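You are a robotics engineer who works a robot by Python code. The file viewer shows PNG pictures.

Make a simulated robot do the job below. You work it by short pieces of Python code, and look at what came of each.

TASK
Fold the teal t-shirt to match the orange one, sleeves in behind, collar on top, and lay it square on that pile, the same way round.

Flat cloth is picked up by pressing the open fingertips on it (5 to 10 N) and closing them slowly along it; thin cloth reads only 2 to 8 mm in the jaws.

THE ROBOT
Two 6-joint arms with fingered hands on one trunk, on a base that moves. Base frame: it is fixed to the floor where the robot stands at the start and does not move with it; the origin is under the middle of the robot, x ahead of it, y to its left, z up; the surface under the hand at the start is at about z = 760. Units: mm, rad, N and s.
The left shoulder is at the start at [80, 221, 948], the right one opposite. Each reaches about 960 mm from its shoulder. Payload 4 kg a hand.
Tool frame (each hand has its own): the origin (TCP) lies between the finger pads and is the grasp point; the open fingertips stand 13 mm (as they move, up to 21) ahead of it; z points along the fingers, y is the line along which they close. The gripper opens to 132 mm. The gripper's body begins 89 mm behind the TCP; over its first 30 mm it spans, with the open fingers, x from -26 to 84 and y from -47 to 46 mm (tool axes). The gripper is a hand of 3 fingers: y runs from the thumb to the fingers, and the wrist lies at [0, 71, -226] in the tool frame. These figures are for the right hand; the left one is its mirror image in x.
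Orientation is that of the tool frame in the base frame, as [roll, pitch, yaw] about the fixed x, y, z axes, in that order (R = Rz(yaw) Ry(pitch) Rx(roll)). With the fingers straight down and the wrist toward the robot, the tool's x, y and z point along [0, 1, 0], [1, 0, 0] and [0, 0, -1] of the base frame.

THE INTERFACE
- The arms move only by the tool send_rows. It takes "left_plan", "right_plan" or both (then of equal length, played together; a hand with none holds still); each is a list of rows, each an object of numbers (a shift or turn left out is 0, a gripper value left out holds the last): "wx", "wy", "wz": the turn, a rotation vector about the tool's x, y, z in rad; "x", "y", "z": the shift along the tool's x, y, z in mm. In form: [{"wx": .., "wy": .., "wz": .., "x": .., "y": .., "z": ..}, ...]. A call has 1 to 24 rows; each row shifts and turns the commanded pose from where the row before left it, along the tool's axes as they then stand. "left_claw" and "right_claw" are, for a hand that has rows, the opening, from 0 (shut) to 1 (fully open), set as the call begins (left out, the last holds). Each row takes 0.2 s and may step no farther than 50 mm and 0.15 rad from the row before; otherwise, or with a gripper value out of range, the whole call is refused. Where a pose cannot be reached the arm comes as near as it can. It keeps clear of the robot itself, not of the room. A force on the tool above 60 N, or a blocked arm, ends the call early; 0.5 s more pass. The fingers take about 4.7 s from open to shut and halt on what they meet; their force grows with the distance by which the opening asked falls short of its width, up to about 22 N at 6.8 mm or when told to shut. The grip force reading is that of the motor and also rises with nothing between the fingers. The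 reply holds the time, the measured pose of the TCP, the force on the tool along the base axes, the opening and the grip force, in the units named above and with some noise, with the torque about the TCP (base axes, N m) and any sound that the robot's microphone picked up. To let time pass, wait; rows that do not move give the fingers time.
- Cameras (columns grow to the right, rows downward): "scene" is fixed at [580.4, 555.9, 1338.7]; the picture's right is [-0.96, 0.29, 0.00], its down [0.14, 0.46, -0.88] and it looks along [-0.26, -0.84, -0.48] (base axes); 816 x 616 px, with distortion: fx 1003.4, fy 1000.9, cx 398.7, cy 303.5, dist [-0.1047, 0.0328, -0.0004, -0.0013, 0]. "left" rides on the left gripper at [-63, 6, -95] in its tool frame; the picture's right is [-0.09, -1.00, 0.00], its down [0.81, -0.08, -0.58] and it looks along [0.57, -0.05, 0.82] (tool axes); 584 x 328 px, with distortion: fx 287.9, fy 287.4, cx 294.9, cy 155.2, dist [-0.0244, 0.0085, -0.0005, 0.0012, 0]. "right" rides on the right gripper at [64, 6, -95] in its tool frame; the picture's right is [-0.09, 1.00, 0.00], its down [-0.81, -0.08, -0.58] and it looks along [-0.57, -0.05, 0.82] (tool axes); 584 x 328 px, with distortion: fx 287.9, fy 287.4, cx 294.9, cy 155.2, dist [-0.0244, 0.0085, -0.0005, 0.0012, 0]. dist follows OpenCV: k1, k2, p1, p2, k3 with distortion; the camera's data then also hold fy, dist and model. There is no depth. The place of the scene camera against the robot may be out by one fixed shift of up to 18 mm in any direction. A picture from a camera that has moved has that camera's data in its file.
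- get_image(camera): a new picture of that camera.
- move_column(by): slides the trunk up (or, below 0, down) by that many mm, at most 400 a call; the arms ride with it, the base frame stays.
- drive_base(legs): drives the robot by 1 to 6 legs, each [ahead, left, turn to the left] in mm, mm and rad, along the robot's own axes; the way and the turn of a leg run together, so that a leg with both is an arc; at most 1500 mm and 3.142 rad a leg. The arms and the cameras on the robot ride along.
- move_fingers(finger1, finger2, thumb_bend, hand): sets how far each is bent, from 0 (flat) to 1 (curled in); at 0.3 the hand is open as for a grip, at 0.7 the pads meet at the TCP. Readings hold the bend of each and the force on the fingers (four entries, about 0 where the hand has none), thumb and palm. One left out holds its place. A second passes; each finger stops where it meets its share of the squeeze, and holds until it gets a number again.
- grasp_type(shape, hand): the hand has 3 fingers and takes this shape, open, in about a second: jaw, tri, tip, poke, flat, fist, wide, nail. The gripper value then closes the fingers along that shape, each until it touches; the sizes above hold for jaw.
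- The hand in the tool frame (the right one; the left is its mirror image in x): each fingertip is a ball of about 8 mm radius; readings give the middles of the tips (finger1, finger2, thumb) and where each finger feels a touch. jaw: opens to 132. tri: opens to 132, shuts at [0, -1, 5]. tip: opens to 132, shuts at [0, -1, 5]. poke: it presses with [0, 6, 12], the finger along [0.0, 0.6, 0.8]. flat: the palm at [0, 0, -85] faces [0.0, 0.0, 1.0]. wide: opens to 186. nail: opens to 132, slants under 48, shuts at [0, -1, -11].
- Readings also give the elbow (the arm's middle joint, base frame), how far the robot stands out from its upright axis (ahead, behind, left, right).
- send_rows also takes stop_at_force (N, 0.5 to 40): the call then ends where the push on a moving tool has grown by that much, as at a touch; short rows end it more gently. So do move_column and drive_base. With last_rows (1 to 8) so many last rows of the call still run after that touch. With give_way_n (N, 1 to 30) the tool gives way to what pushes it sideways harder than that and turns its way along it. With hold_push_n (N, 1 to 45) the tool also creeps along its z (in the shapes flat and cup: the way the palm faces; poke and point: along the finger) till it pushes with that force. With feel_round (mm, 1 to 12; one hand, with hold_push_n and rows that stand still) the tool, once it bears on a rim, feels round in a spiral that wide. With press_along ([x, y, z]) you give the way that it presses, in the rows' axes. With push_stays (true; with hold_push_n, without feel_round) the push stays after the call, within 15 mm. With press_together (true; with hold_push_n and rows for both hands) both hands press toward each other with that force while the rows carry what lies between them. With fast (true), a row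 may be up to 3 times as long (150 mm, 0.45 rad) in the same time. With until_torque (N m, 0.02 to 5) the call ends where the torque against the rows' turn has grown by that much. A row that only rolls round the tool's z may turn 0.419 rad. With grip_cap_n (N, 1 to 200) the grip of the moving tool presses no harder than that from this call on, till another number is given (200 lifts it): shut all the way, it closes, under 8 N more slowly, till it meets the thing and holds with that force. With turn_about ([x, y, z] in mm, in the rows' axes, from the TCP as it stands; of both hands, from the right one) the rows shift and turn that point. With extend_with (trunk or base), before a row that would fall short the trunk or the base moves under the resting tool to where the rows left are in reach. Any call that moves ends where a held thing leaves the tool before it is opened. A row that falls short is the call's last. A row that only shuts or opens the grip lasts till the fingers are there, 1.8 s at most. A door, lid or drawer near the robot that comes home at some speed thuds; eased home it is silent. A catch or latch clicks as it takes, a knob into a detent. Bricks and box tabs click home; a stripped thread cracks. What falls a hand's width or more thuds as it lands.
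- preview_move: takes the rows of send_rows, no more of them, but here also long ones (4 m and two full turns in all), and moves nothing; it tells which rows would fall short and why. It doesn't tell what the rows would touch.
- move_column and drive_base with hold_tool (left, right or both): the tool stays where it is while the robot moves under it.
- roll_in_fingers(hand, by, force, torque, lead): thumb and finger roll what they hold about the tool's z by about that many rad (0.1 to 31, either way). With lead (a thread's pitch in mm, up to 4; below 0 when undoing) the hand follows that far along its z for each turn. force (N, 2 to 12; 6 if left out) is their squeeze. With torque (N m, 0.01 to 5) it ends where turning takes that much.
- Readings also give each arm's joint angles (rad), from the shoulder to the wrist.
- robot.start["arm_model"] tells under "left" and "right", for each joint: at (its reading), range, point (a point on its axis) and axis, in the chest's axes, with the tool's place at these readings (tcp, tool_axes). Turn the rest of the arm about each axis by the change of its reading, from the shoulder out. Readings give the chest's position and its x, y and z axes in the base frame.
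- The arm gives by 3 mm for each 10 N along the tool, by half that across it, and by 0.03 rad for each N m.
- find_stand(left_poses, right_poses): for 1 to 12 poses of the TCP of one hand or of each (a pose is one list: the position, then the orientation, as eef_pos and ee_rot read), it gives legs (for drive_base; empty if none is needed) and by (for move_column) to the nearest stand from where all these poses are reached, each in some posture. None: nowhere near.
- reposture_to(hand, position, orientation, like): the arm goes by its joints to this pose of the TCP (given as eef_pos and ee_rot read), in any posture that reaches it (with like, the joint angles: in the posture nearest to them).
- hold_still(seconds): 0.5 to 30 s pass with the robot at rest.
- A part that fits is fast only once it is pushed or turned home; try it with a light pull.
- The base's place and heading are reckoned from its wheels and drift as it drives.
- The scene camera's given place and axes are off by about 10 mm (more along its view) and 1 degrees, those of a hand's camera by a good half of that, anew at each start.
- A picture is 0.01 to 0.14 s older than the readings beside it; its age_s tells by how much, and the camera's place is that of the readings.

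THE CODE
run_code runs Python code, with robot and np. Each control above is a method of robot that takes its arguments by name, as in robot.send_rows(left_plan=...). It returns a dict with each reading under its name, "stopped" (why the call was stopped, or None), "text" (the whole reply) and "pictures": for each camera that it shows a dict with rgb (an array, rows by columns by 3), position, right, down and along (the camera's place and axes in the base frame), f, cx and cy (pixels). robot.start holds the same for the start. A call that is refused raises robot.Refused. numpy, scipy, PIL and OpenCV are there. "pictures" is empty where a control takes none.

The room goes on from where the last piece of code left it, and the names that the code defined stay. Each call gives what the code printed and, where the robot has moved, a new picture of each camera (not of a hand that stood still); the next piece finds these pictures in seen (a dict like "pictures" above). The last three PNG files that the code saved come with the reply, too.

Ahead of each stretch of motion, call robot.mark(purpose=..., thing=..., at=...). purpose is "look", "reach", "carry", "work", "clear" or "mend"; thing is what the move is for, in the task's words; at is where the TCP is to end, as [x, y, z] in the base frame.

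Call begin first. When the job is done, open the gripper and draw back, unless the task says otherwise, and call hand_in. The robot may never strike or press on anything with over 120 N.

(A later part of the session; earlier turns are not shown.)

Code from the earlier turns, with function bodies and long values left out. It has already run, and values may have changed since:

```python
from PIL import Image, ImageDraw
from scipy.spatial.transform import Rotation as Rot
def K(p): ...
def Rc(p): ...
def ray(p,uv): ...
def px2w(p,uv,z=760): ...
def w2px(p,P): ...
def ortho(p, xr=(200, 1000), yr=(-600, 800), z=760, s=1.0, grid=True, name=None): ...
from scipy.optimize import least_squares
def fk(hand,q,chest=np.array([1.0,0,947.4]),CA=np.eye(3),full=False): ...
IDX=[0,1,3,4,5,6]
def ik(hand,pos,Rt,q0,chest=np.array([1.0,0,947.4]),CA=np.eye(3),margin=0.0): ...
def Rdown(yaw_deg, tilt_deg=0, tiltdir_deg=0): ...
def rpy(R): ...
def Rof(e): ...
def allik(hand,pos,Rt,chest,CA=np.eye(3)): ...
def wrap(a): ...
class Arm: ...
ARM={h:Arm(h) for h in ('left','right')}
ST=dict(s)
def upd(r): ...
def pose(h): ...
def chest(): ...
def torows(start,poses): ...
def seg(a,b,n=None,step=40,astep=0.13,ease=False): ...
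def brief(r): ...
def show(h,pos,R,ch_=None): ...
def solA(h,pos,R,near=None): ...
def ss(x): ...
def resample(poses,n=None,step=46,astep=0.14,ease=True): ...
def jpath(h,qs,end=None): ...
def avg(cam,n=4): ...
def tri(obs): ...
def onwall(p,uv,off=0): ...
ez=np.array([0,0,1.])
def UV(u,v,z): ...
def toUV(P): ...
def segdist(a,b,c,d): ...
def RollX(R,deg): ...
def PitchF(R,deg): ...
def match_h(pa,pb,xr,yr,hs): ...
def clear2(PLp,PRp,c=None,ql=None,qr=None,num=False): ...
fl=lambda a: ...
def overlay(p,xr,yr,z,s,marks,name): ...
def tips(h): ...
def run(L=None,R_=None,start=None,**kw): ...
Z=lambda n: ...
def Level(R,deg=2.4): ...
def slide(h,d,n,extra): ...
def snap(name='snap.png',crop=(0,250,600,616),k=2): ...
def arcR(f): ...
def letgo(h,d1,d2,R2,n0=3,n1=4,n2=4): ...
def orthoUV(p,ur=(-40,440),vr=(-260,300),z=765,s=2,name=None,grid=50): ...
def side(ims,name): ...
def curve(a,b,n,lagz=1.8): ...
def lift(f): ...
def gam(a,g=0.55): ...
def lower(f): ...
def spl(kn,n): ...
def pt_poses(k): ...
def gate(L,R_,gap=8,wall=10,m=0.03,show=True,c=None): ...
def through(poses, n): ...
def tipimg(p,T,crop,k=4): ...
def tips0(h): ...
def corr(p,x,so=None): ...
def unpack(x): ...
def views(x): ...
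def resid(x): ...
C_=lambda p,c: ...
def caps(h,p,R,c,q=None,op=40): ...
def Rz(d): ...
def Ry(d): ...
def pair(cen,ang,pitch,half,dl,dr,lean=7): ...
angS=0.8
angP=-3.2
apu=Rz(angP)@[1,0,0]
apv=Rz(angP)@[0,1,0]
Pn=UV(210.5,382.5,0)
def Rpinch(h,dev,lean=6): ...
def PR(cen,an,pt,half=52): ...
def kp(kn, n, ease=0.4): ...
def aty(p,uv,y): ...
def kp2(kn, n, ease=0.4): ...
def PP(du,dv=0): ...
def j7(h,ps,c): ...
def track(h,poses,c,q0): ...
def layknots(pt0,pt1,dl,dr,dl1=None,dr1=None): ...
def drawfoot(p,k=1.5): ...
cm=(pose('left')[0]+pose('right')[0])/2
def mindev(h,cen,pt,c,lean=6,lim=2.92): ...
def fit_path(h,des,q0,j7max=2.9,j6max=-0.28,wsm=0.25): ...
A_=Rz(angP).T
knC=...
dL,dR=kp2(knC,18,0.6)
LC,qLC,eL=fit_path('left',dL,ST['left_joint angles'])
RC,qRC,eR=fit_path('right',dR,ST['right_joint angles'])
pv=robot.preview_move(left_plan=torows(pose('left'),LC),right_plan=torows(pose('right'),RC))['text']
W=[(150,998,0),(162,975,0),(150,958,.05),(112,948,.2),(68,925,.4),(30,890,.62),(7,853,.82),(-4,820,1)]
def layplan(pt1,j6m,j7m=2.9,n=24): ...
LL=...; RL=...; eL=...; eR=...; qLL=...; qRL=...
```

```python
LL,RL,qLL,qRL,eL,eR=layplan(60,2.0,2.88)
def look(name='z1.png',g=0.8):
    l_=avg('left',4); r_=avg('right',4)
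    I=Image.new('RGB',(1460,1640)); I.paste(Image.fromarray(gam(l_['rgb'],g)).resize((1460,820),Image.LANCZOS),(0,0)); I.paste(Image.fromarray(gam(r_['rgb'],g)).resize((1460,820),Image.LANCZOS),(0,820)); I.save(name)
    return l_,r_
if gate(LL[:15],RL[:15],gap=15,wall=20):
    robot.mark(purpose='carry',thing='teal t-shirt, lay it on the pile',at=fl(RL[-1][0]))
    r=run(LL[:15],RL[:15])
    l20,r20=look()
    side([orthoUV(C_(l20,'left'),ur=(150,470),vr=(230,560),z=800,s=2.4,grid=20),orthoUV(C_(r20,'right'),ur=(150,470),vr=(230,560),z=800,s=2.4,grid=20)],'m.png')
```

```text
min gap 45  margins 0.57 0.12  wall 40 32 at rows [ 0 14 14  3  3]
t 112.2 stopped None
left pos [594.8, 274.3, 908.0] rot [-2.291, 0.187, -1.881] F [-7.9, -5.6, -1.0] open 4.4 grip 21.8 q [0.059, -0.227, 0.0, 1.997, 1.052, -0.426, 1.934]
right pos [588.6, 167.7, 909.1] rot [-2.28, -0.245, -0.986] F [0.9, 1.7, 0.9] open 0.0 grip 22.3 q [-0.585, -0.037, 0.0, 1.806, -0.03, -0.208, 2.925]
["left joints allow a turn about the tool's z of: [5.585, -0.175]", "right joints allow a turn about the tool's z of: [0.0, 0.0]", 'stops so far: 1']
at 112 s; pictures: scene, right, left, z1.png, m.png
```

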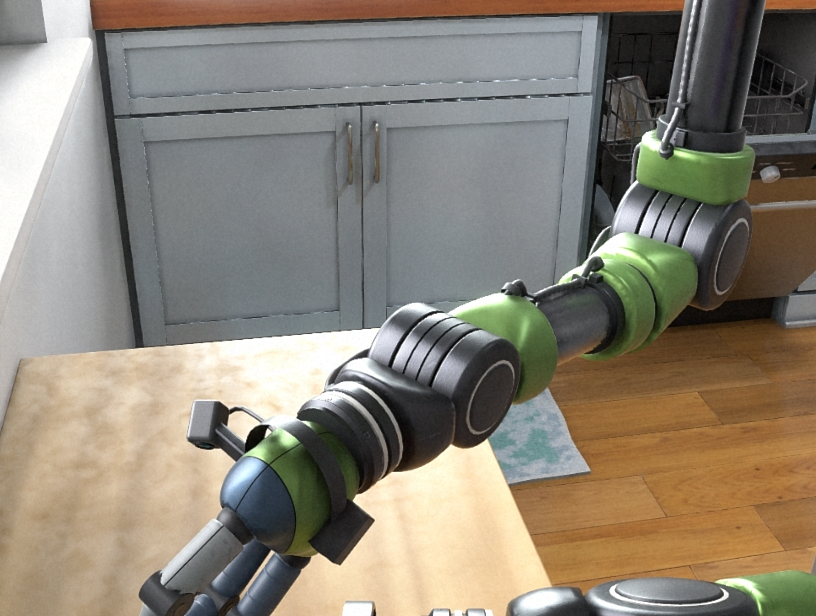

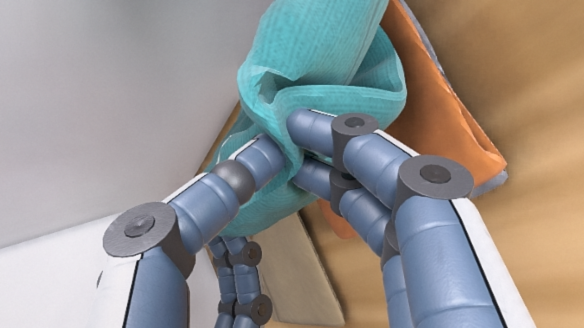

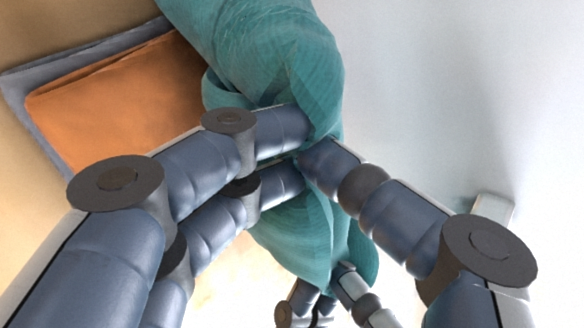

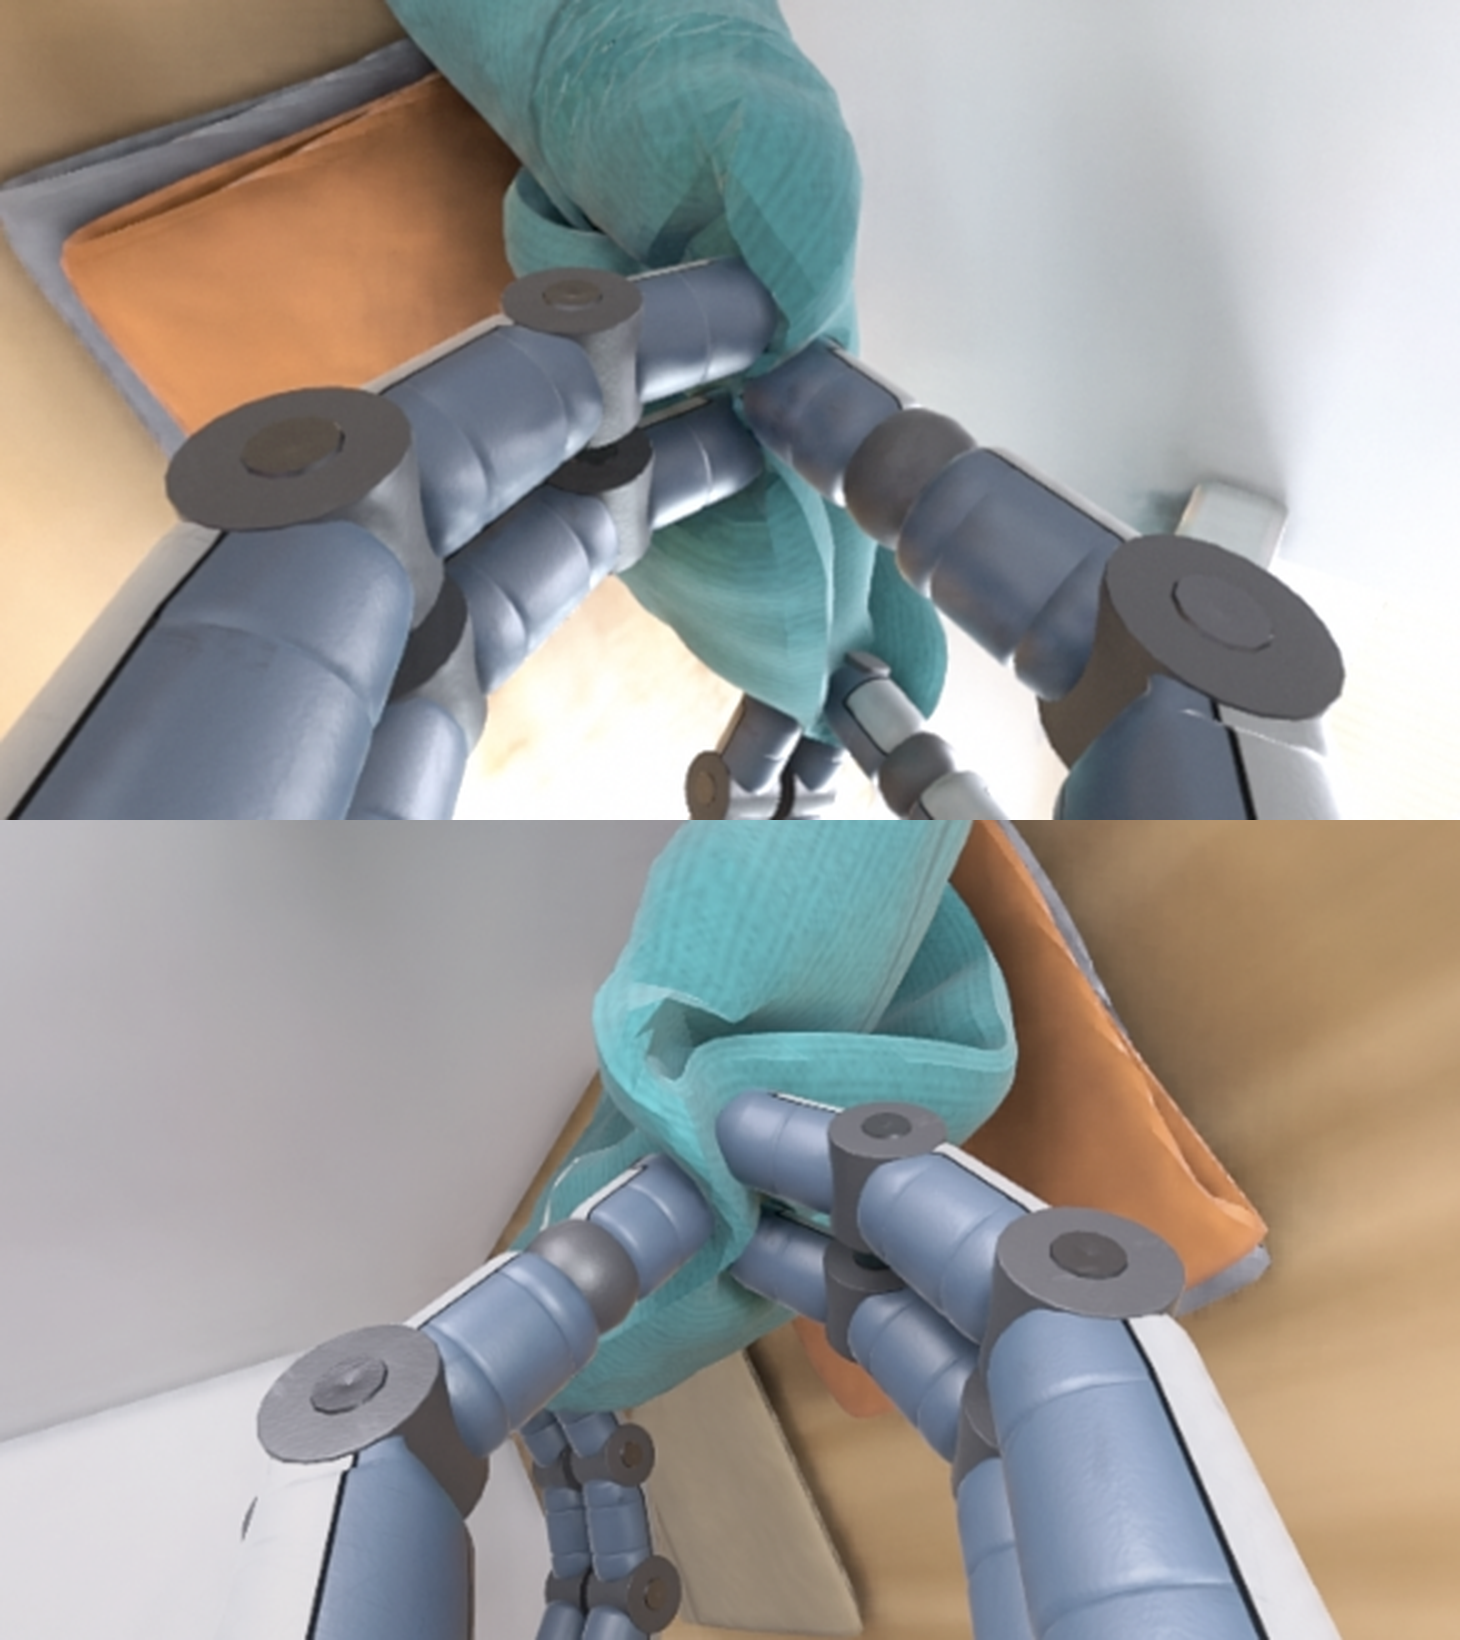

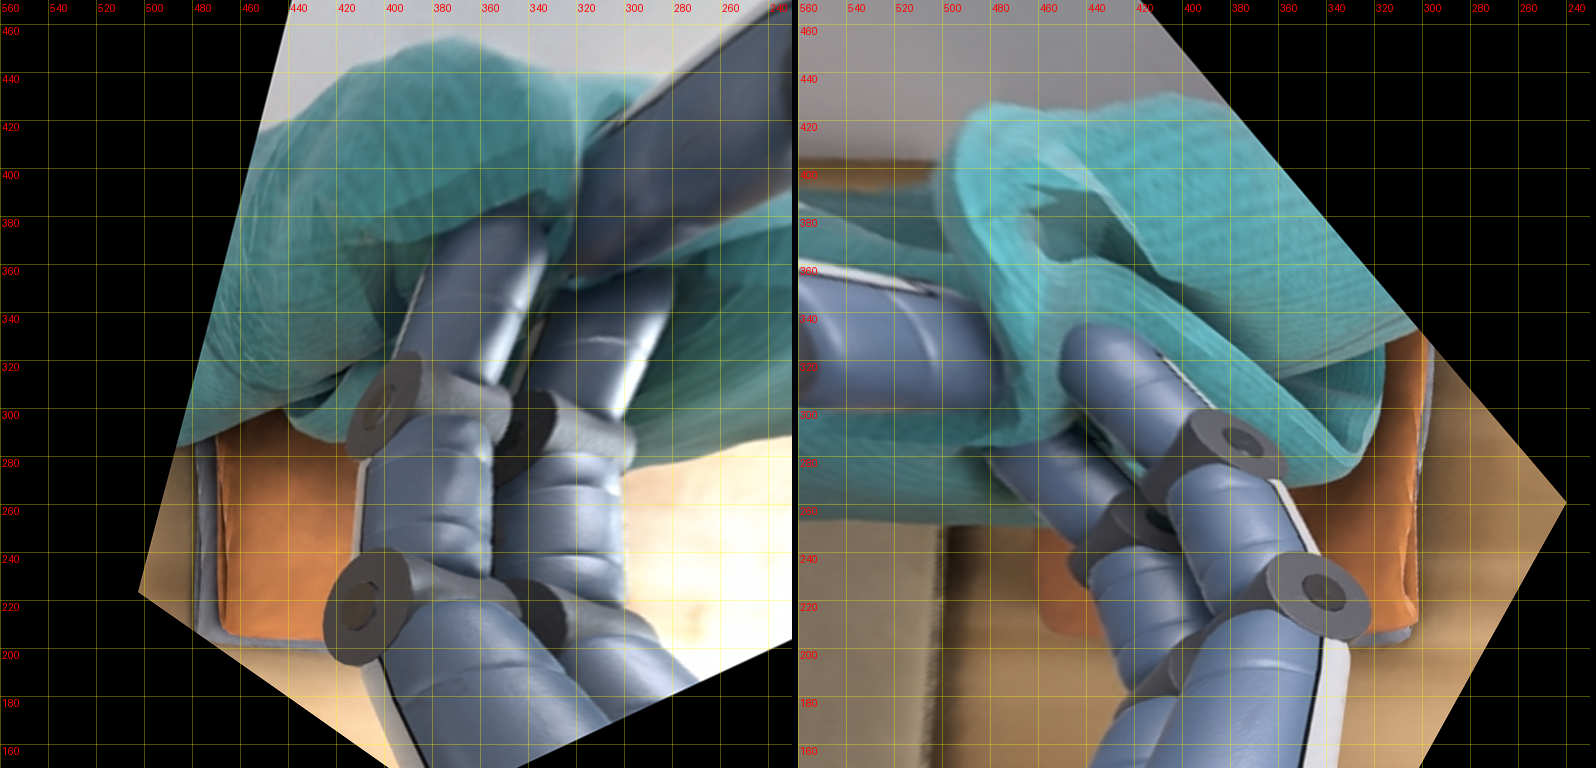

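```python
cm=(pose('left')[0]+pose('right')[0])/2; du0=(cm-Pn)@apu; print(du0,(cm-Pn)@apv,cm[2])
dL,dR=kp2([PP(du)+[z,angP,pt,hf,dl,dr] for du,z,pt,hf,dl,dr in [(du0,cm[2],55,54,18,23),(22,880,59,54,17,23),(4,848,61,55,16,22),(-5,820,62,55,15,20)]],16,0.3)
LL2,qLL,eL=fit_path('left',dL,ST['left_joint angles'])
# right: joint-space blend through the straight wrist
qE=[q for q in ARM['right'].ik(*dR[-1],*chest()) if q[5]>0][0]; q0=np.array(ST['right_joint angles']); print(q0,qE.round(2).tolist())
c,CA_=chest(); RL2=[]; qRL=[]; q=q0.copy()
for i,(p,Rd) in enumerate(dR):
    t=(i+1)/len(dR); q=q.copy(); e=ss((t-0.3)/0.7)
    q[5]=q0[5]+(qE[5]-q0[5])*t**0.9; q[4]=q0[4]+(qE[4]-q0[4])*e; q[6]=q0[6]+(qE[6]-q0[6])*(0.93*e+0.07*min(1,t*4))
    def f(x):
        qq=q.copy(); qq[[0,1,3]]=x; return fk('right',qq,c,CA_)[0]-p
    q[[0,1,3]]=least_squares(f,q[[0,1,3]]).x; RR=fk('right',q,c,CA_)[1]; RL2.append((np.array(p),RR)); qRL.append(q.copy())
for i in range(0,16,2): print(LL2[i][0].round(),clear2(LL2[i],RL2[i],ql=qLL[i],qr=qRL[i]),qRL[i][4:].round(2).tolist(),np.degrees(Rot.from_matrix(RL2[i][1]@dR[i][1].T).as_rotvec()).round())
rl=torows(pose('left'),LL2); rr_=torows(pose('right'),RL2); print(max(np.linalg.norm([x['wx'],x['wy'],x['wz']]) for x in rl+rr_))
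cl=np.array([clear2(LL2[i],RL2[i],ql=qLL[i],qr=qRL[i],num=True) for i in range(16)]); print(cl.min(0))
for h,q in (('left',qLL[-1]),('right',qRL[-1])): print(h,'wrist',fk(h,q,c,CA_,True)[2][5].round())
pv=robot.preview_move(left_plan=rl,right_plan=rr_)['text']; print(pv)
if cl[:,0].min()>15 and 'fall short' not in pv:
    r=run(LL2,RL2)
    l21,r21=look()
    side([orthoUV(C_(l21,'left'),ur=(150,470),vr=(230,560),z=800,s=2.4,grid=20),orthoUV(C_(r21,'right'),ur=(150,470),vr=(230,560),z=800,s=2.4,grid=20)],'m.png')
```

```text
47.484424043111844 -0.19727993109060507 908.55
[-0.6 -0.   0.   1.8 -0.  -0.2  2.9] [-0.89, -0.05, 0.0, 1.46, 1.18, 0.71, 1.71]
[591. 275. 905.] gap 58 buckle/buckle mL 0.58 mR 0.10 wall 160 136 [-0.03, -0.13, 2.9] [ 0. -1. 19.]
[582. 276. 895.] gap 60 th/th mL 0.59 mR 0.14 wall 170 147 [-0.03, -0.0, 2.86] [-1. -4. 19.]
[572. 276. 884.] gap 60 th/th mL 0.62 mR 0.16 wall 180 157 [-0.03, 0.11, 2.84] [-1. -6. 20.]
[563. 277. 871.] gap 62 th/th mL 0.65 mR 0.28 wall 189 168 [0.09, 0.23, 2.73] [ 1. -7. 20.]
[555. 278. 857.] gap 64 th/th mL 0.69 mR 0.52 wall 198 177 [0.35, 0.34, 2.48] [ 2. -7. 17.]
[550. 279. 844.] gap 57 buckle/buckle mL 0.74 mR 0.82 wall 204 184 [0.67, 0.45, 2.19] [ 2. -6. 12.]
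[546. 279. 833.] gap 44 buckle/buckle mL 0.77 mR 1.04 wall 208 190 [0.97, 0.55, 1.91] [ 2. -3.  7.]
[543. 279. 824.] gap 32 buckle/buckle mL 0.68 mR 1.00 wall 211 194 [1.16, 0.66, 1.74] [ 0. -0.  2.]
0.05664795502919266
[ 28.3   0.6   0.1 160.  136. ]
left wrist [320. 333. 879.]
right wrist [310. 138. 880.]
every row is in reach
left fingertips at the last pose, as now bent (base frame): [[549.0, 289.0, 822.0], [543.0, 266.0, 818.0], [550.0, 274.0, 832.0]]
right fingertips at the last pose, as now bent (base frame): [[540.0, 155.0, 815.0], [537.0, 178.0, 809.0], [546.0, 172.0, 827.0]]
t 115.9 stopped None
left pos [542.5, 279.2, 819.8] rot [-2.131, 0.17, -1.857] F [-8.6, -7.8, -0.8] open 4.4 grip 22.0 q [0.122, -0.354, 0.0, 1.735, 2.204, -0.543, 0.752]
right pos [535.8, 169.1, 819.9] rot [-2.139, -0.258, -1.359] F [1.4, 3.7, 2.6] open 0.0 grip 21.5 q [-0.89, -0.052, 0.0, 1.468, 1.182, 0.703, 1.71]
["left joints allow a turn about the tool's z of: [5.411, -0.349]", "right joints allow a turn about the tool's z of: [2.094, -0.524]", 'stops so far: 1']
at 116 s; pictures: scene, right, left, z1.png, m.png
```

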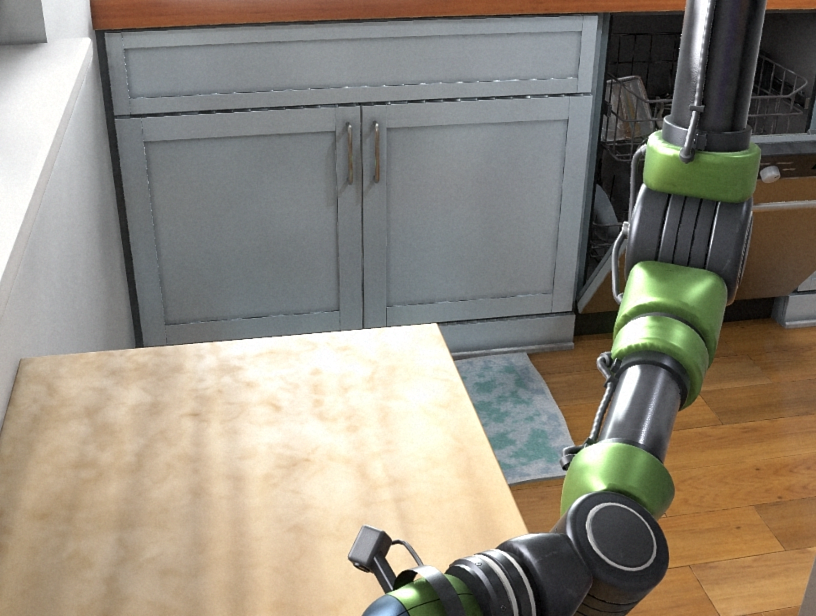

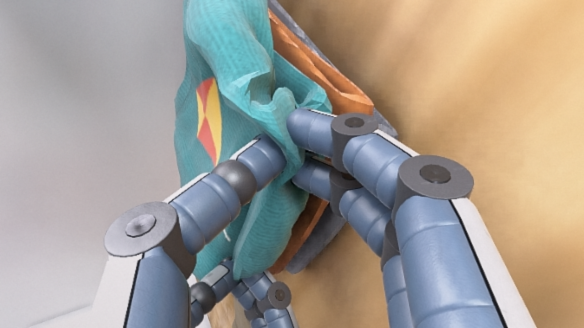

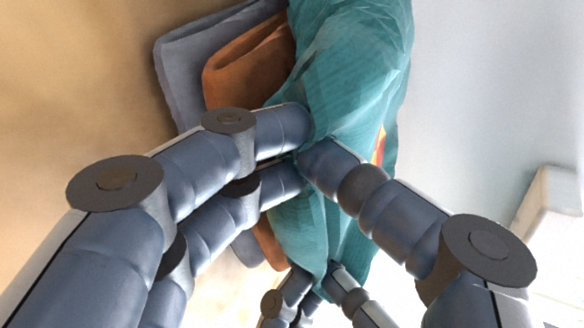

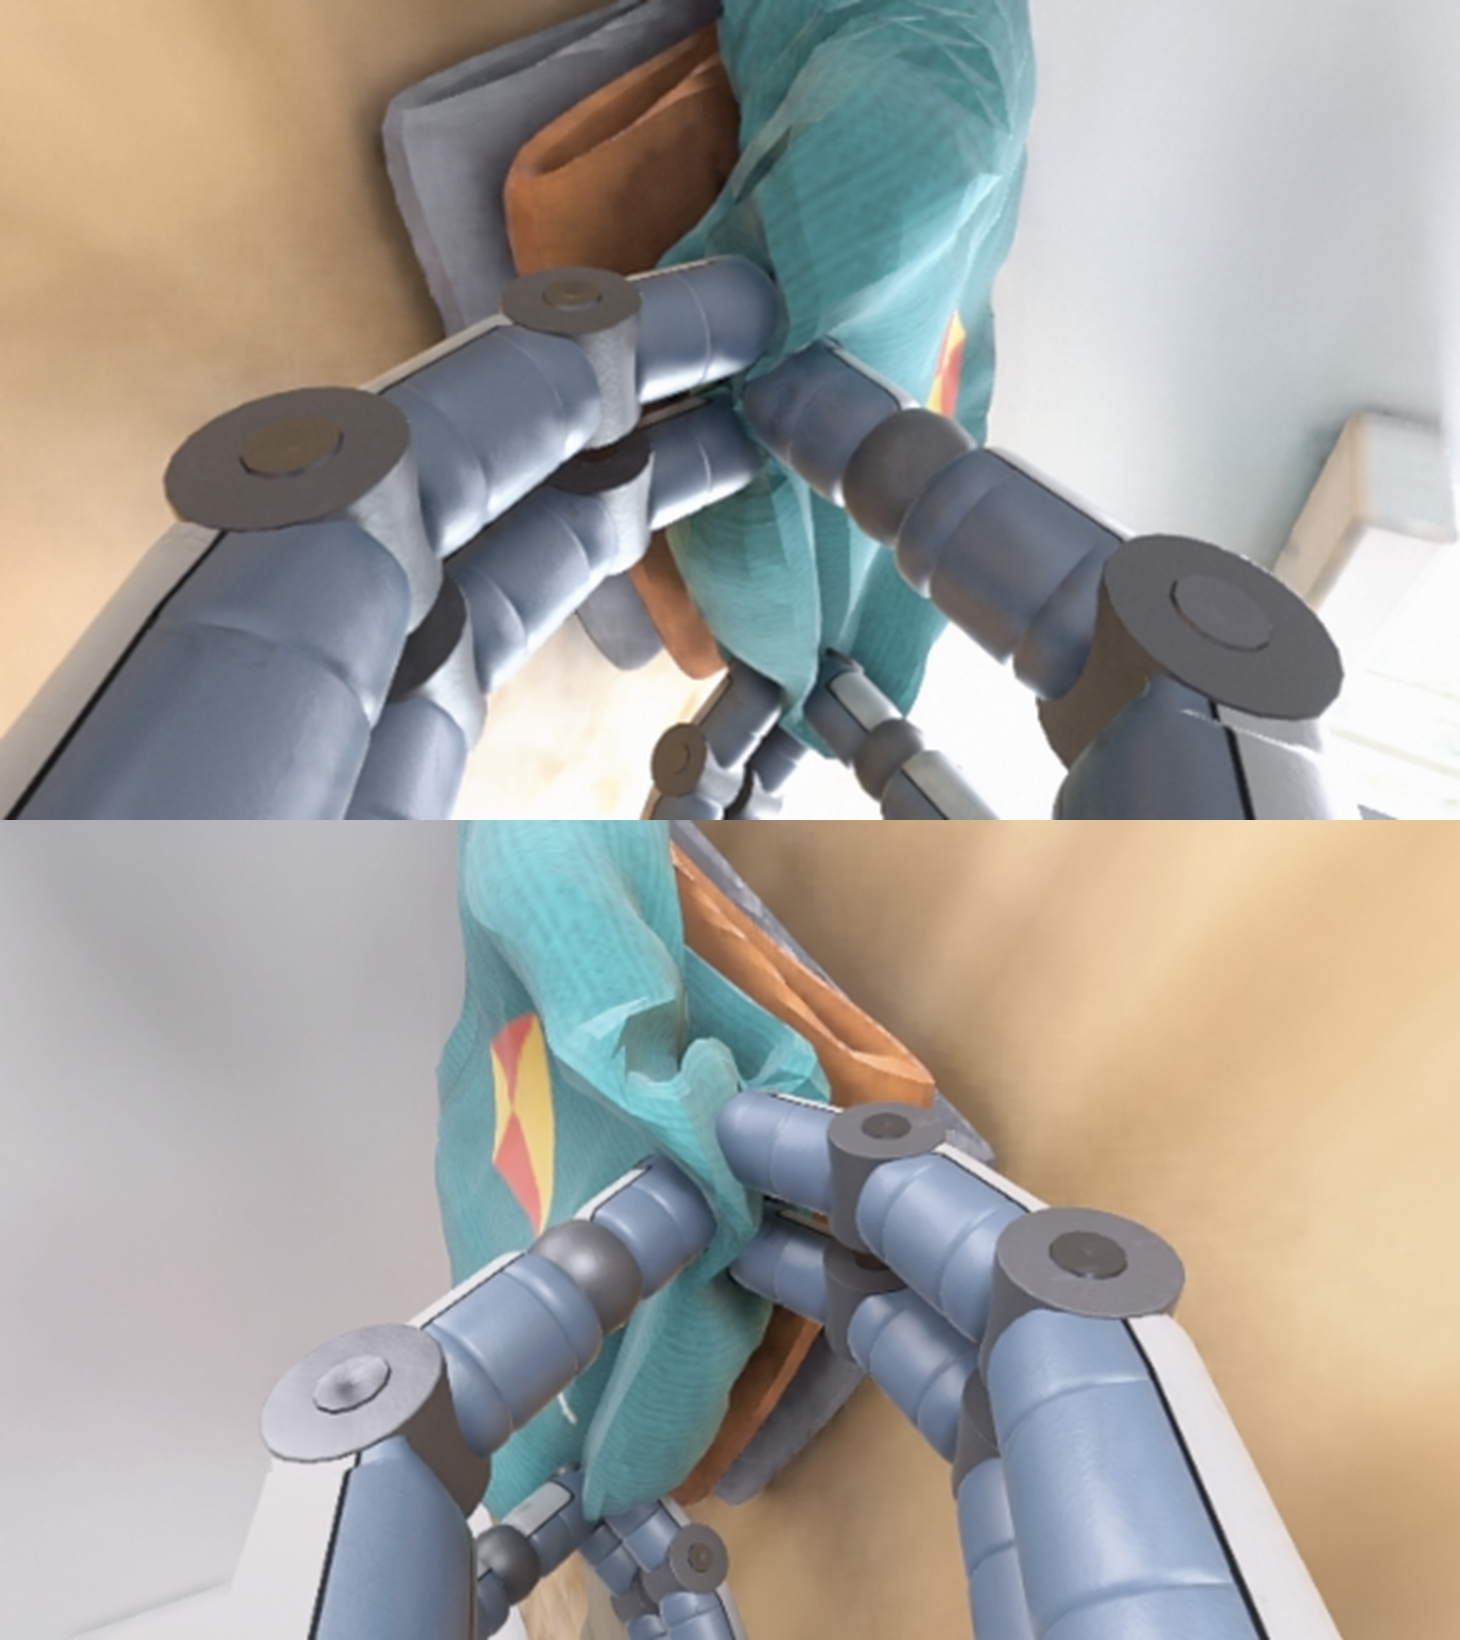

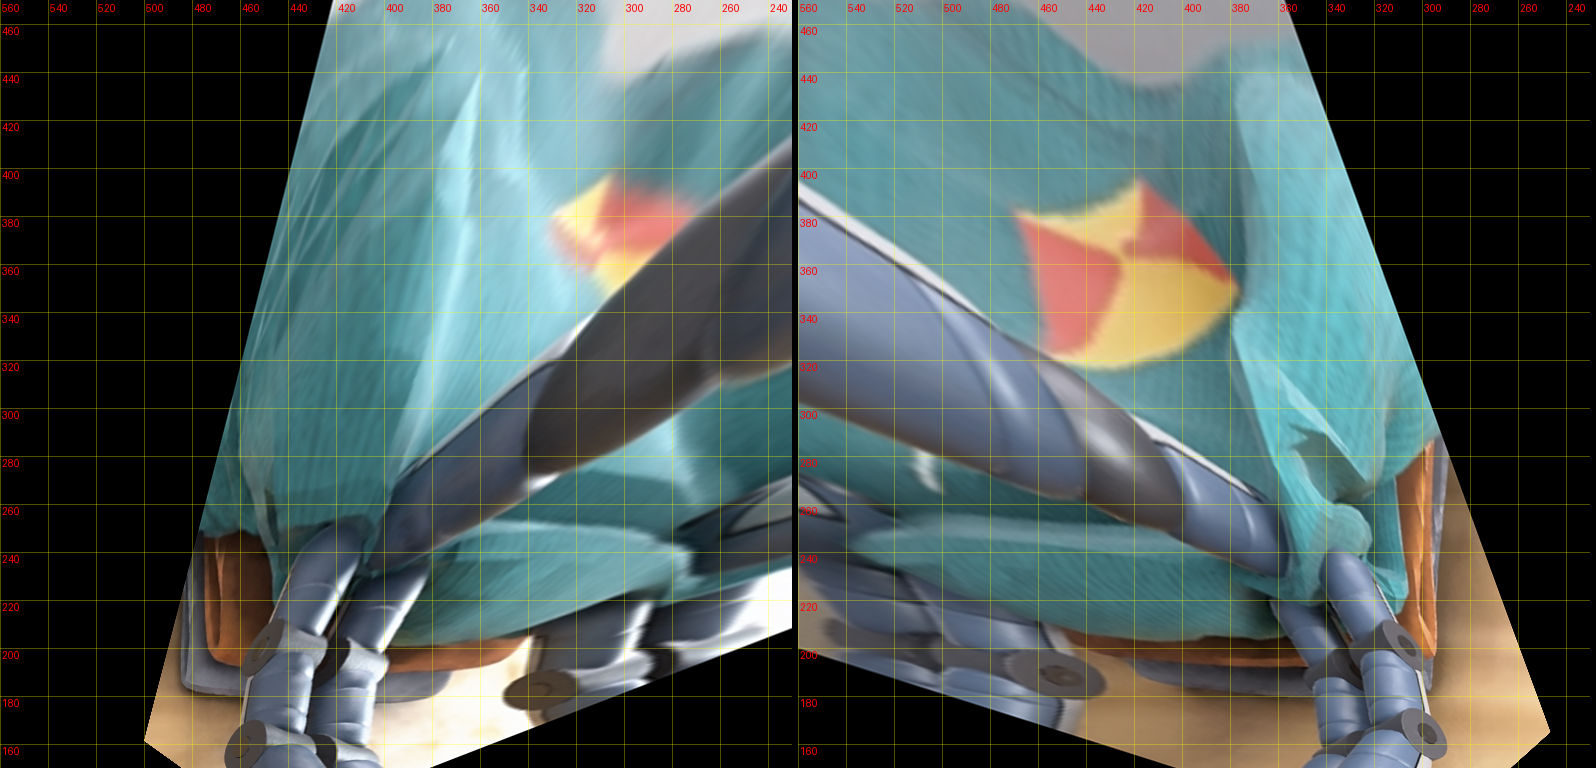

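```python
print(pose('left'));print(pose('right'))
print(ST.keys() if hasattr(ST,'keys') else type(ST))
```

```text
(array([542.5, 279.2, 819.8]), array([[-0.3, -0.5,  0.8],
       [-0.9,  0.3, -0.2],
       [-0.2, -0.8, -0.5]]))
(array([535.8, 169.1, 819.9]), array([[ 0.2, -0.5,  0.9],
       [-0.9, -0.3,  0. ],
       [ 0.3, -0.8, -0.5]]))
dict_keys(['stopped', 'text', 't', 'left_eef_pos', 'left_ee_rot', 'left_wrist_force', 'left_moment', 'left_opening', 'left_grip_force', 'left_shape', 'left_bend', 'left_finger forces', 'left_fingertips', 'left_joint angles', 'left_elbow', 'right_eef_pos', 'right_ee_rot', 'right_wrist_force', 'right_moment', 'right_opening', 'right_grip_force', 'right_shape', 'right_bend', 'right_finger forces', 'right_fingertips', 'right_joint angles', 'right_elbow', 'trunk travel left (down, up)', 'robot x, y, heading', 'stands out', 'chest position', 'chest axes', 'pictures', 'arm_model', "left joints allow a turn about the tool's z of", 'left_mean force', 'right_mean force', "right joints allow a turn about the tool's z of", 'left_touch', 'right_touch', 'stops so far', 'stopped in leg 1'])
at 116 s; pictures: none, as the robot has not moved
```

```python
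pl=avg('left',4); pr=avg('right',4); ps=avg('scene',3)
from PIL import Image
def up(a,k=2): 
    return np.array(Image.fromarray(np.clip(a,0,255).astype(np.uint8)).resize((a.shape[1]*k,a.shape[0]*k),Image.LANCZOS))
Image.fromarray(np.vstack([up(pl['rgb']),up(pr['rgb'])])).save('h0.png')
Image.fromarray(np.clip(ps['rgb'],0,255).astype(np.uint8)).save('s0.png')
print(tips('left'),tips('right'))
```

```text
[array([548.4, 289.6, 821.6]), array([543.3, 266.6, 817.1]), array([549.6, 275.4, 831.1])] [array([539.9, 156.1, 816.3]), array([535.4, 178.6, 810.6]), array([544.8, 172.7, 826.7])]
at 116 s; pictures: h0.png, s0.png
```

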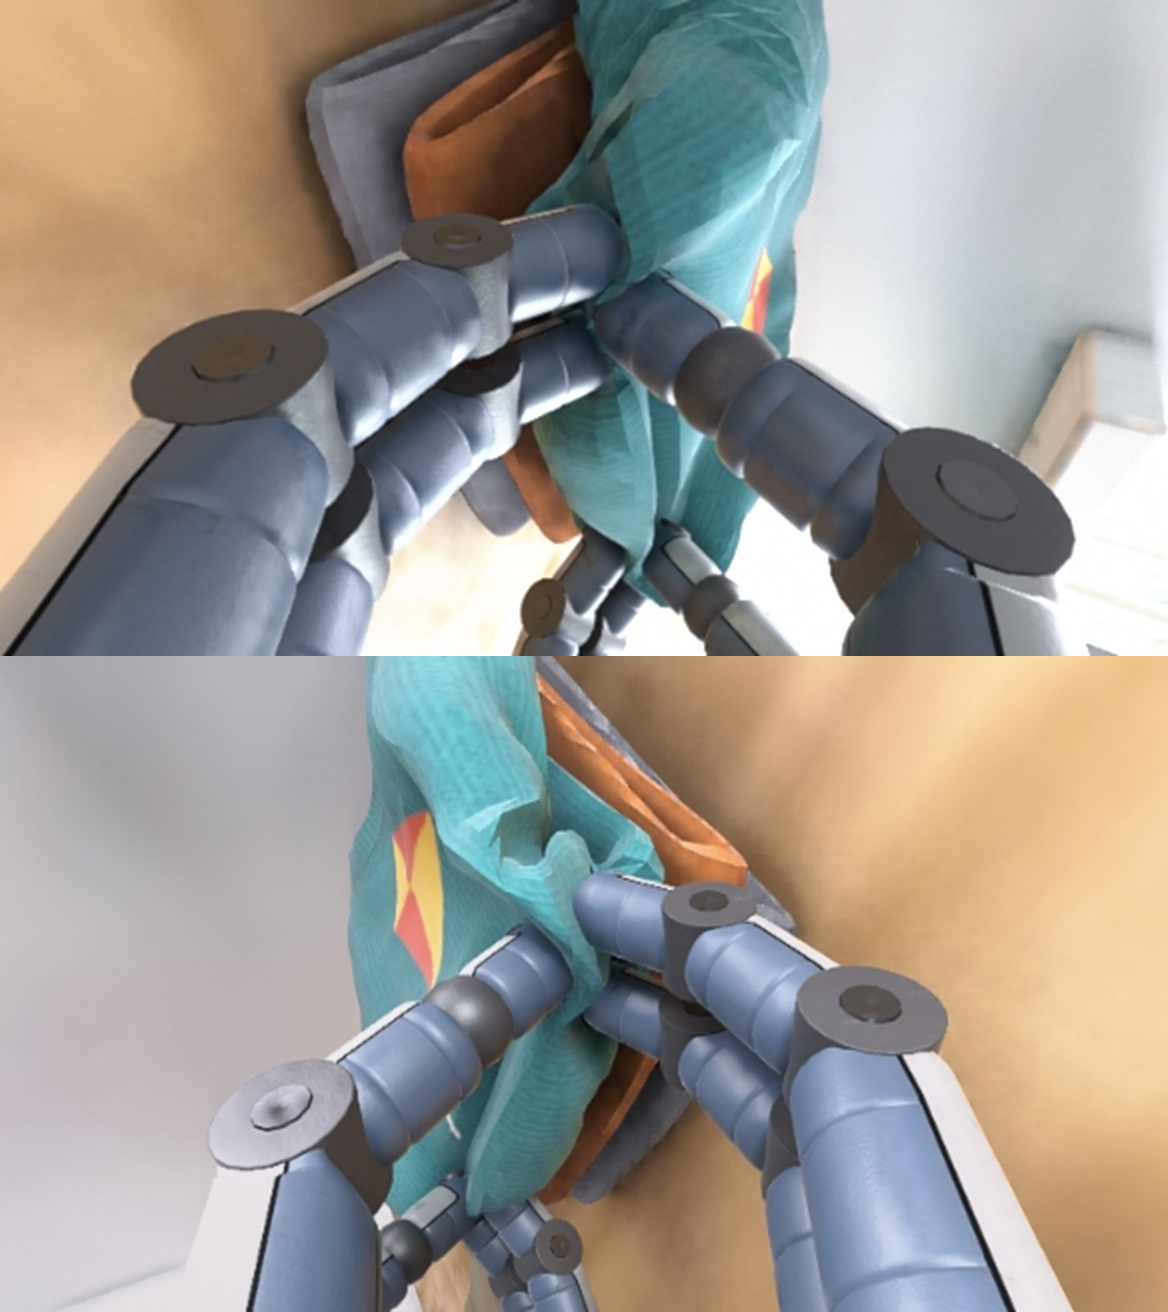

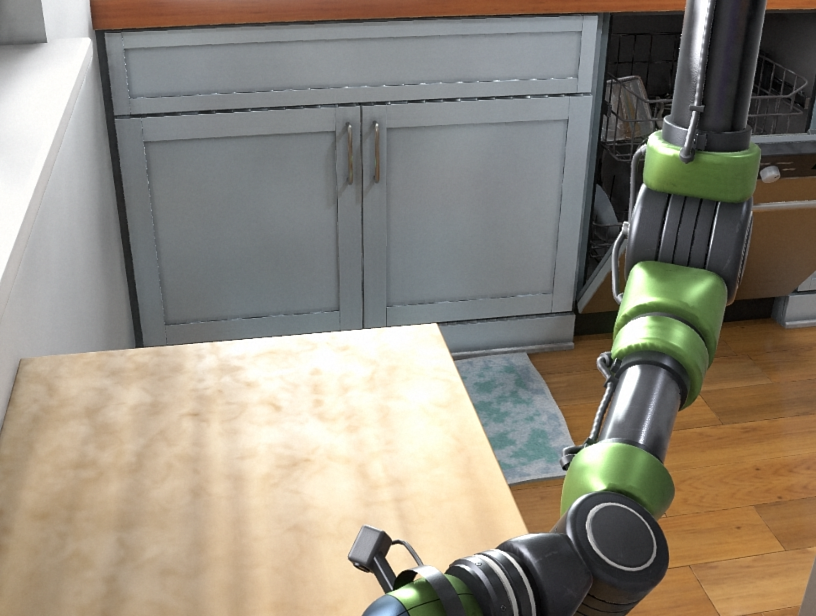

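```python
c,CA_=chest()
qL=np.array(ST['left_joint angles']); qR=np.array(ST['right_joint angles'])
PL0=pose('left'); PR0=pose('right')
print(ARM['left'].rg, ARM['right'].rg)
def campose(h,campos,target,ydir):
    v=np.array(target,float)-np.array(campos,float); v/=np.linalg.norm(v)
    s=1 if h=='left' else -1
    al=np.array([0.57*s,-0.05,0.82]); al/=np.linalg.norm(al)
    yt=np.array([0,1.,0]); yt=yt-al*(yt@al); yt/=np.linalg.norm(yt)
    yw=np.array(ydir,float); yw=yw-v*(yw@v); yw/=np.linalg.norm(yw)
    A=np.c_[al,yt,np.cross(al,yt)]; B=np.c_[v,yw,np.cross(v,yw)]
    R=B@A.T
    return np.array(campos,float)-R@np.array([-63*s,6,-95]),R
tg=np.r_[PP(90,0)[:2],815]
print(tg)
def ang(Ra,Rb): return np.degrees(np.linalg.norm(Rot.from_matrix(Ra.T@Rb).as_rotvec()))
for h,P0,q0,sg in (('left',PL0,qL,1),('right',PR0,qR,-1)):
    for du,dv,dz in [(-60,60,280),(-80,100,270),(-100,130,260),(-120,170,240),(-40,120,280)]:
        for yw in (140,160,180):
            cp=tg+du*apu+sg*dv*apv+dz*ez
            a=np.radians(yw*sg)
            P1=campose(h,cp,tg,[np.cos(a),np.sin(a),0])
            Pm=(P0[0]-35*apu,P0[1])
            path=seg(P0,Pm,3)+seg(Pm,P1,12)
            qs=track(h,path,c,q0)
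            if qs is None: print(h,du,dv,yw,'none'); continue
            print(h,du,dv,yw,P1[0].round(),'turn %.0f'%ang(P0[1],P1[1]),'q',qs[-1].round(2),'maxstep %.2f'%np.abs(np.diff(qs,axis=0)).max(),'marg %.2f'%min(ARM[h].margin(q) for q in qs),'minj6 %.2f'%np.abs(qs[:,5]).min())
```

```text
[[-1.9  1.9]
 [-1.2  2.2]
 [ 0.   0. ]
 [ 0.   2.6]
 [-2.9  2.9]
 [-2.   2. ]
 [-3.   3. ]] [[-1.9  1.9]
 [-1.2  2.2]
 [ 0.   0. ]
 [ 0.   2.6]
 [-2.9  2.9]
 [-2.   2. ]
 [-3.   3. ]]
[634.2 218.8 815. ]
left -60 60 140 [601. 259. 986.] turn 44 q [-0.2  0.1  0.   2.2  0.  -1.1  2.5] maxstep 0.37 marg 0.38 minj6 0.37
left -60 60 160 [601. 260. 986.] turn 49 q [-0.3  0.2  0.   2.1 -0.3 -1.3  2.9] maxstep 0.61 marg 0.09 minj6 0.25
left -60 60 180 [600. 260. 985.] turn 60 q [-0.3  0.3  0.   1.9 -0.5 -1.5  3.2] maxstep 1.01 marg -0.22 minj6 0.17
left -80 100 140 [590. 285. 982.] turn 36 q [-0.1 -0.   0.   2.2  0.2 -1.1  2.5] maxstep 0.29 marg 0.34 minj6 0.41
left -80 100 160 [589. 285. 981.] turn 43 q [-0.2  0.1  0.   2.2 -0.2 -1.2  2.9] maxstep 0.51 marg 0.08 minj6 0.29
left -80 100 180 [589. 286. 981.] turn 56 q [-0.2  0.2  0.   2.1 -0.4 -1.4  3.2] maxstep 0.75 marg -0.22 minj6 0.20
left -100 130 140 [578. 306. 978.] turn 29 q [ 0.1 -0.1  0.   2.2  0.4 -1.   2.4] maxstep 0.23 marg 0.31 minj6 0.44
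left -100 130 160 [577. 306. 978.] turn 39 q [-0.1  0.   0.   2.2 -0.1 -1.1  2.9] maxstep 0.43 marg 0.06 minj6 0.32
left -100 130 180 [576. 306. 977.] turn 54 q [-0.1  0.1  0.   2.1 -0.3 -1.4  3.2] maxstep 0.67 marg -0.25 minj6 0.23
left -120 170 140 [565. 334. 968.] turn 22 q [ 0.2 -0.2  0.   2.2  0.6 -0.9  2.3] maxstep 0.18 marg 0.32 minj6 0.49
left -120 170 160 [564. 334. 968.] turn 37 q [ 0.1 -0.1  0.   2.2  0.1 -1.1  3. ] maxstep 0.35 marg 0.06 minj6 0.36
left -120 170 180 [564. 334. 967.] turn 54 q [ 0.1  0.1  0.   2.2 -0.1 -1.3  3.3] maxstep 0.55 marg -0.27 minj6 0.29
left -40 120 140 [615. 297. 990.] turn 40 q [ 0.   0.1  0.   2.1  0.3 -1.3  2.5] maxstep 0.30 marg 0.41 minj6 0.46
left -40 120 160 [614. 298. 990.] turn 48 q [-0.1  0.2  0.   2.1 -0.  -1.4  2.9] maxstep 0.45 marg 0.15 minj6 0.35
left -40 120 180 [614. 298. 990.] turn 61 q [-0.1  0.3  0.   1.9 -0.2 -1.6  3.1] maxstep 0.69 marg -0.12 minj6 0.28
right -60 60 140 [597. 183. 986.] turn 41 q [-0.8  0.4  0.   1.7  2.6  1.2 -0.1] maxstep 0.21 marg 0.30 minj6 0.67
right -60 60 160 [597. 182. 986.] turn 45 q [-0.8  0.5  0.   1.6  2.4  1.4  0.2] maxstep 0.19 marg 0.49 minj6 0.73
right -60 60 180 [596. 182. 985.] turn 56 q [-0.8  0.6  0.   1.4  2.3  1.6  0.5] maxstep 0.20 marg 0.45 minj6 0.73
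right -80 100 140 [583. 158. 982.] turn 33 q [-0.8  0.2  0.   1.9  2.6  1.1 -0. ] maxstep 0.18 marg 0.29 minj6 0.65
right -80 100 160 [582. 158. 981.] turn 39 q [-0.8  0.4  0.   1.8  2.4  1.3  0.3] maxstep 0.17 marg 0.46 minj6 0.73
right -80 100 180 [582. 157. 981.] turn 53 q [-0.8  0.5  0.   1.6  2.3  1.5  0.6] maxstep 0.18 marg 0.47 minj6 0.73
right -100 130 140 [569. 139. 978.] turn 26 q [-0.7  0.1  0.   2.   2.5  0.9  0.1] maxstep 0.16 marg 0.31 minj6 0.64
right -100 130 160 [568. 139. 978.] turn 35 q [-0.8  0.3  0.   1.9  2.4  1.2  0.4] maxstep 0.15 marg 0.46 minj6 0.73
right -100 130 180 [567. 138. 977.] turn 51 q [-0.7  0.4  0.   1.8  2.4  1.5  0.6] maxstep 0.17 marg 0.50 minj6 0.73
right -120 170 140 [553. 113. 969.] turn 18 q [-0.7 -0.   0.   2.1  2.5  0.8  0.2] maxstep 0.14 marg 0.34 minj6 0.61
right -120 170 160 [552. 112. 968.] turn 33 q [-0.7  0.1  0.   2.   2.4  1.2  0.5] maxstep 0.13 marg 0.44 minj6 0.73
right -120 170 180 [552. 112. 967.] turn 51 q [-0.7  0.2  0.   1.9  2.4  1.4  0.7] maxstep 0.16 marg 0.44 minj6 0.73
right -40 120 140 [607. 143. 991.] turn 37 q [-0.6  0.3  0.   1.9  2.8  1.2 -0.1] maxstep 0.22 marg 0.05 minj6 0.62
right -40 120 160 [606. 143. 990.] turn 45 q [-0.7  0.4  0.   1.7  2.6  1.4  0.2] maxstep 0.20 marg 0.25 minj6 0.71
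right -40 120 180 [605. 143. 990.] turn 57 q [-0.7  0.6  0.   1.6  2.5  1.6  0.4] maxstep 0.20 marg 0.34 minj6 0.73
at 116 s; pictures: none, as the robot has not moved
```

```python
PL0=pose('left'); PR0=pose('right')
def rel(P0):
    p,R=P0
    ds=[(0,-1),(0,-2),(-1,-2),(-4,-2),(-11,-1),(-21,1),(-33,6)]
    return [(p+a*apu+b*ez,R) for a,b in ds]
Lp=rel(PL0); Rp=rel(PR0)
PL1=campose('left',tg-80*apu+100*apv+270*ez,tg,[np.cos(np.radians(135)),np.sin(np.radians(135)),0])
PR1=campose('right',tg-120*apu-170*apv+245*ez,tg,[np.cos(np.radians(-150)),np.sin(np.radians(-150)),0])
A=seg(Lp[-1],PL1,10); B=seg(Rp[-1],PR1,10)
qa=track('left',Lp+A,c,qL); qb=track('right',Rp+B,c,qR)
for i in range(6,17,2): print(clear2((Lp+A)[i],(Rp+B)[i],c,qa[i],qb[i]))
robot.mark(purpose='clear',thing='teal t-shirt',at=[float(x) for x in Lp[-1][0]])
r=run(Lp,Rp,left_claw=0.18,right_claw=0.18)
l_,r_=look()
```

```text
gap 29 buckle/buckle mL 0.68 mR 0.90 wall 245 222
gap 35 buckle/buckle mL 0.61 mR 0.87 wall 227 197
gap 40 buckle/buckle mL 0.50 mR 0.75 wall 210 175
gap 44 buckle/buckle mL 0.41 mR 0.64 wall 192 157
gap 46 buckle/buckle mL 0.36 mR 0.56 wall 175 142
gap 49 buckle/buckle mL 0.34 mR 0.41 wall 158 127
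t 118.5 stopped None
left pos [509.4, 280.7, 826.0] rot [-2.13, 0.169, -1.857] F [-7.8, -5.3, -1.4] open 24.2 grip 0.1 q [0.15, -0.442, 0.0, 1.81, 2.189, -0.571, 0.766]
right pos [503.3, 170.8, 825.9] rot [-2.139, -0.258, -1.361] F [-0.2, 0.6, 0.5] open 23.5 grip 0.1 q [-0.97, -0.103, 0.0, 1.538, 1.244, 0.771, 1.641]
["left joints allow a turn about the tool's z of: [5.411, -0.349]", "right joints allow a turn about the tool's z of: [2.094, -0.524]", 'stops so far: 1']
at 119 s; pictures: scene, right, left, z1.png
```

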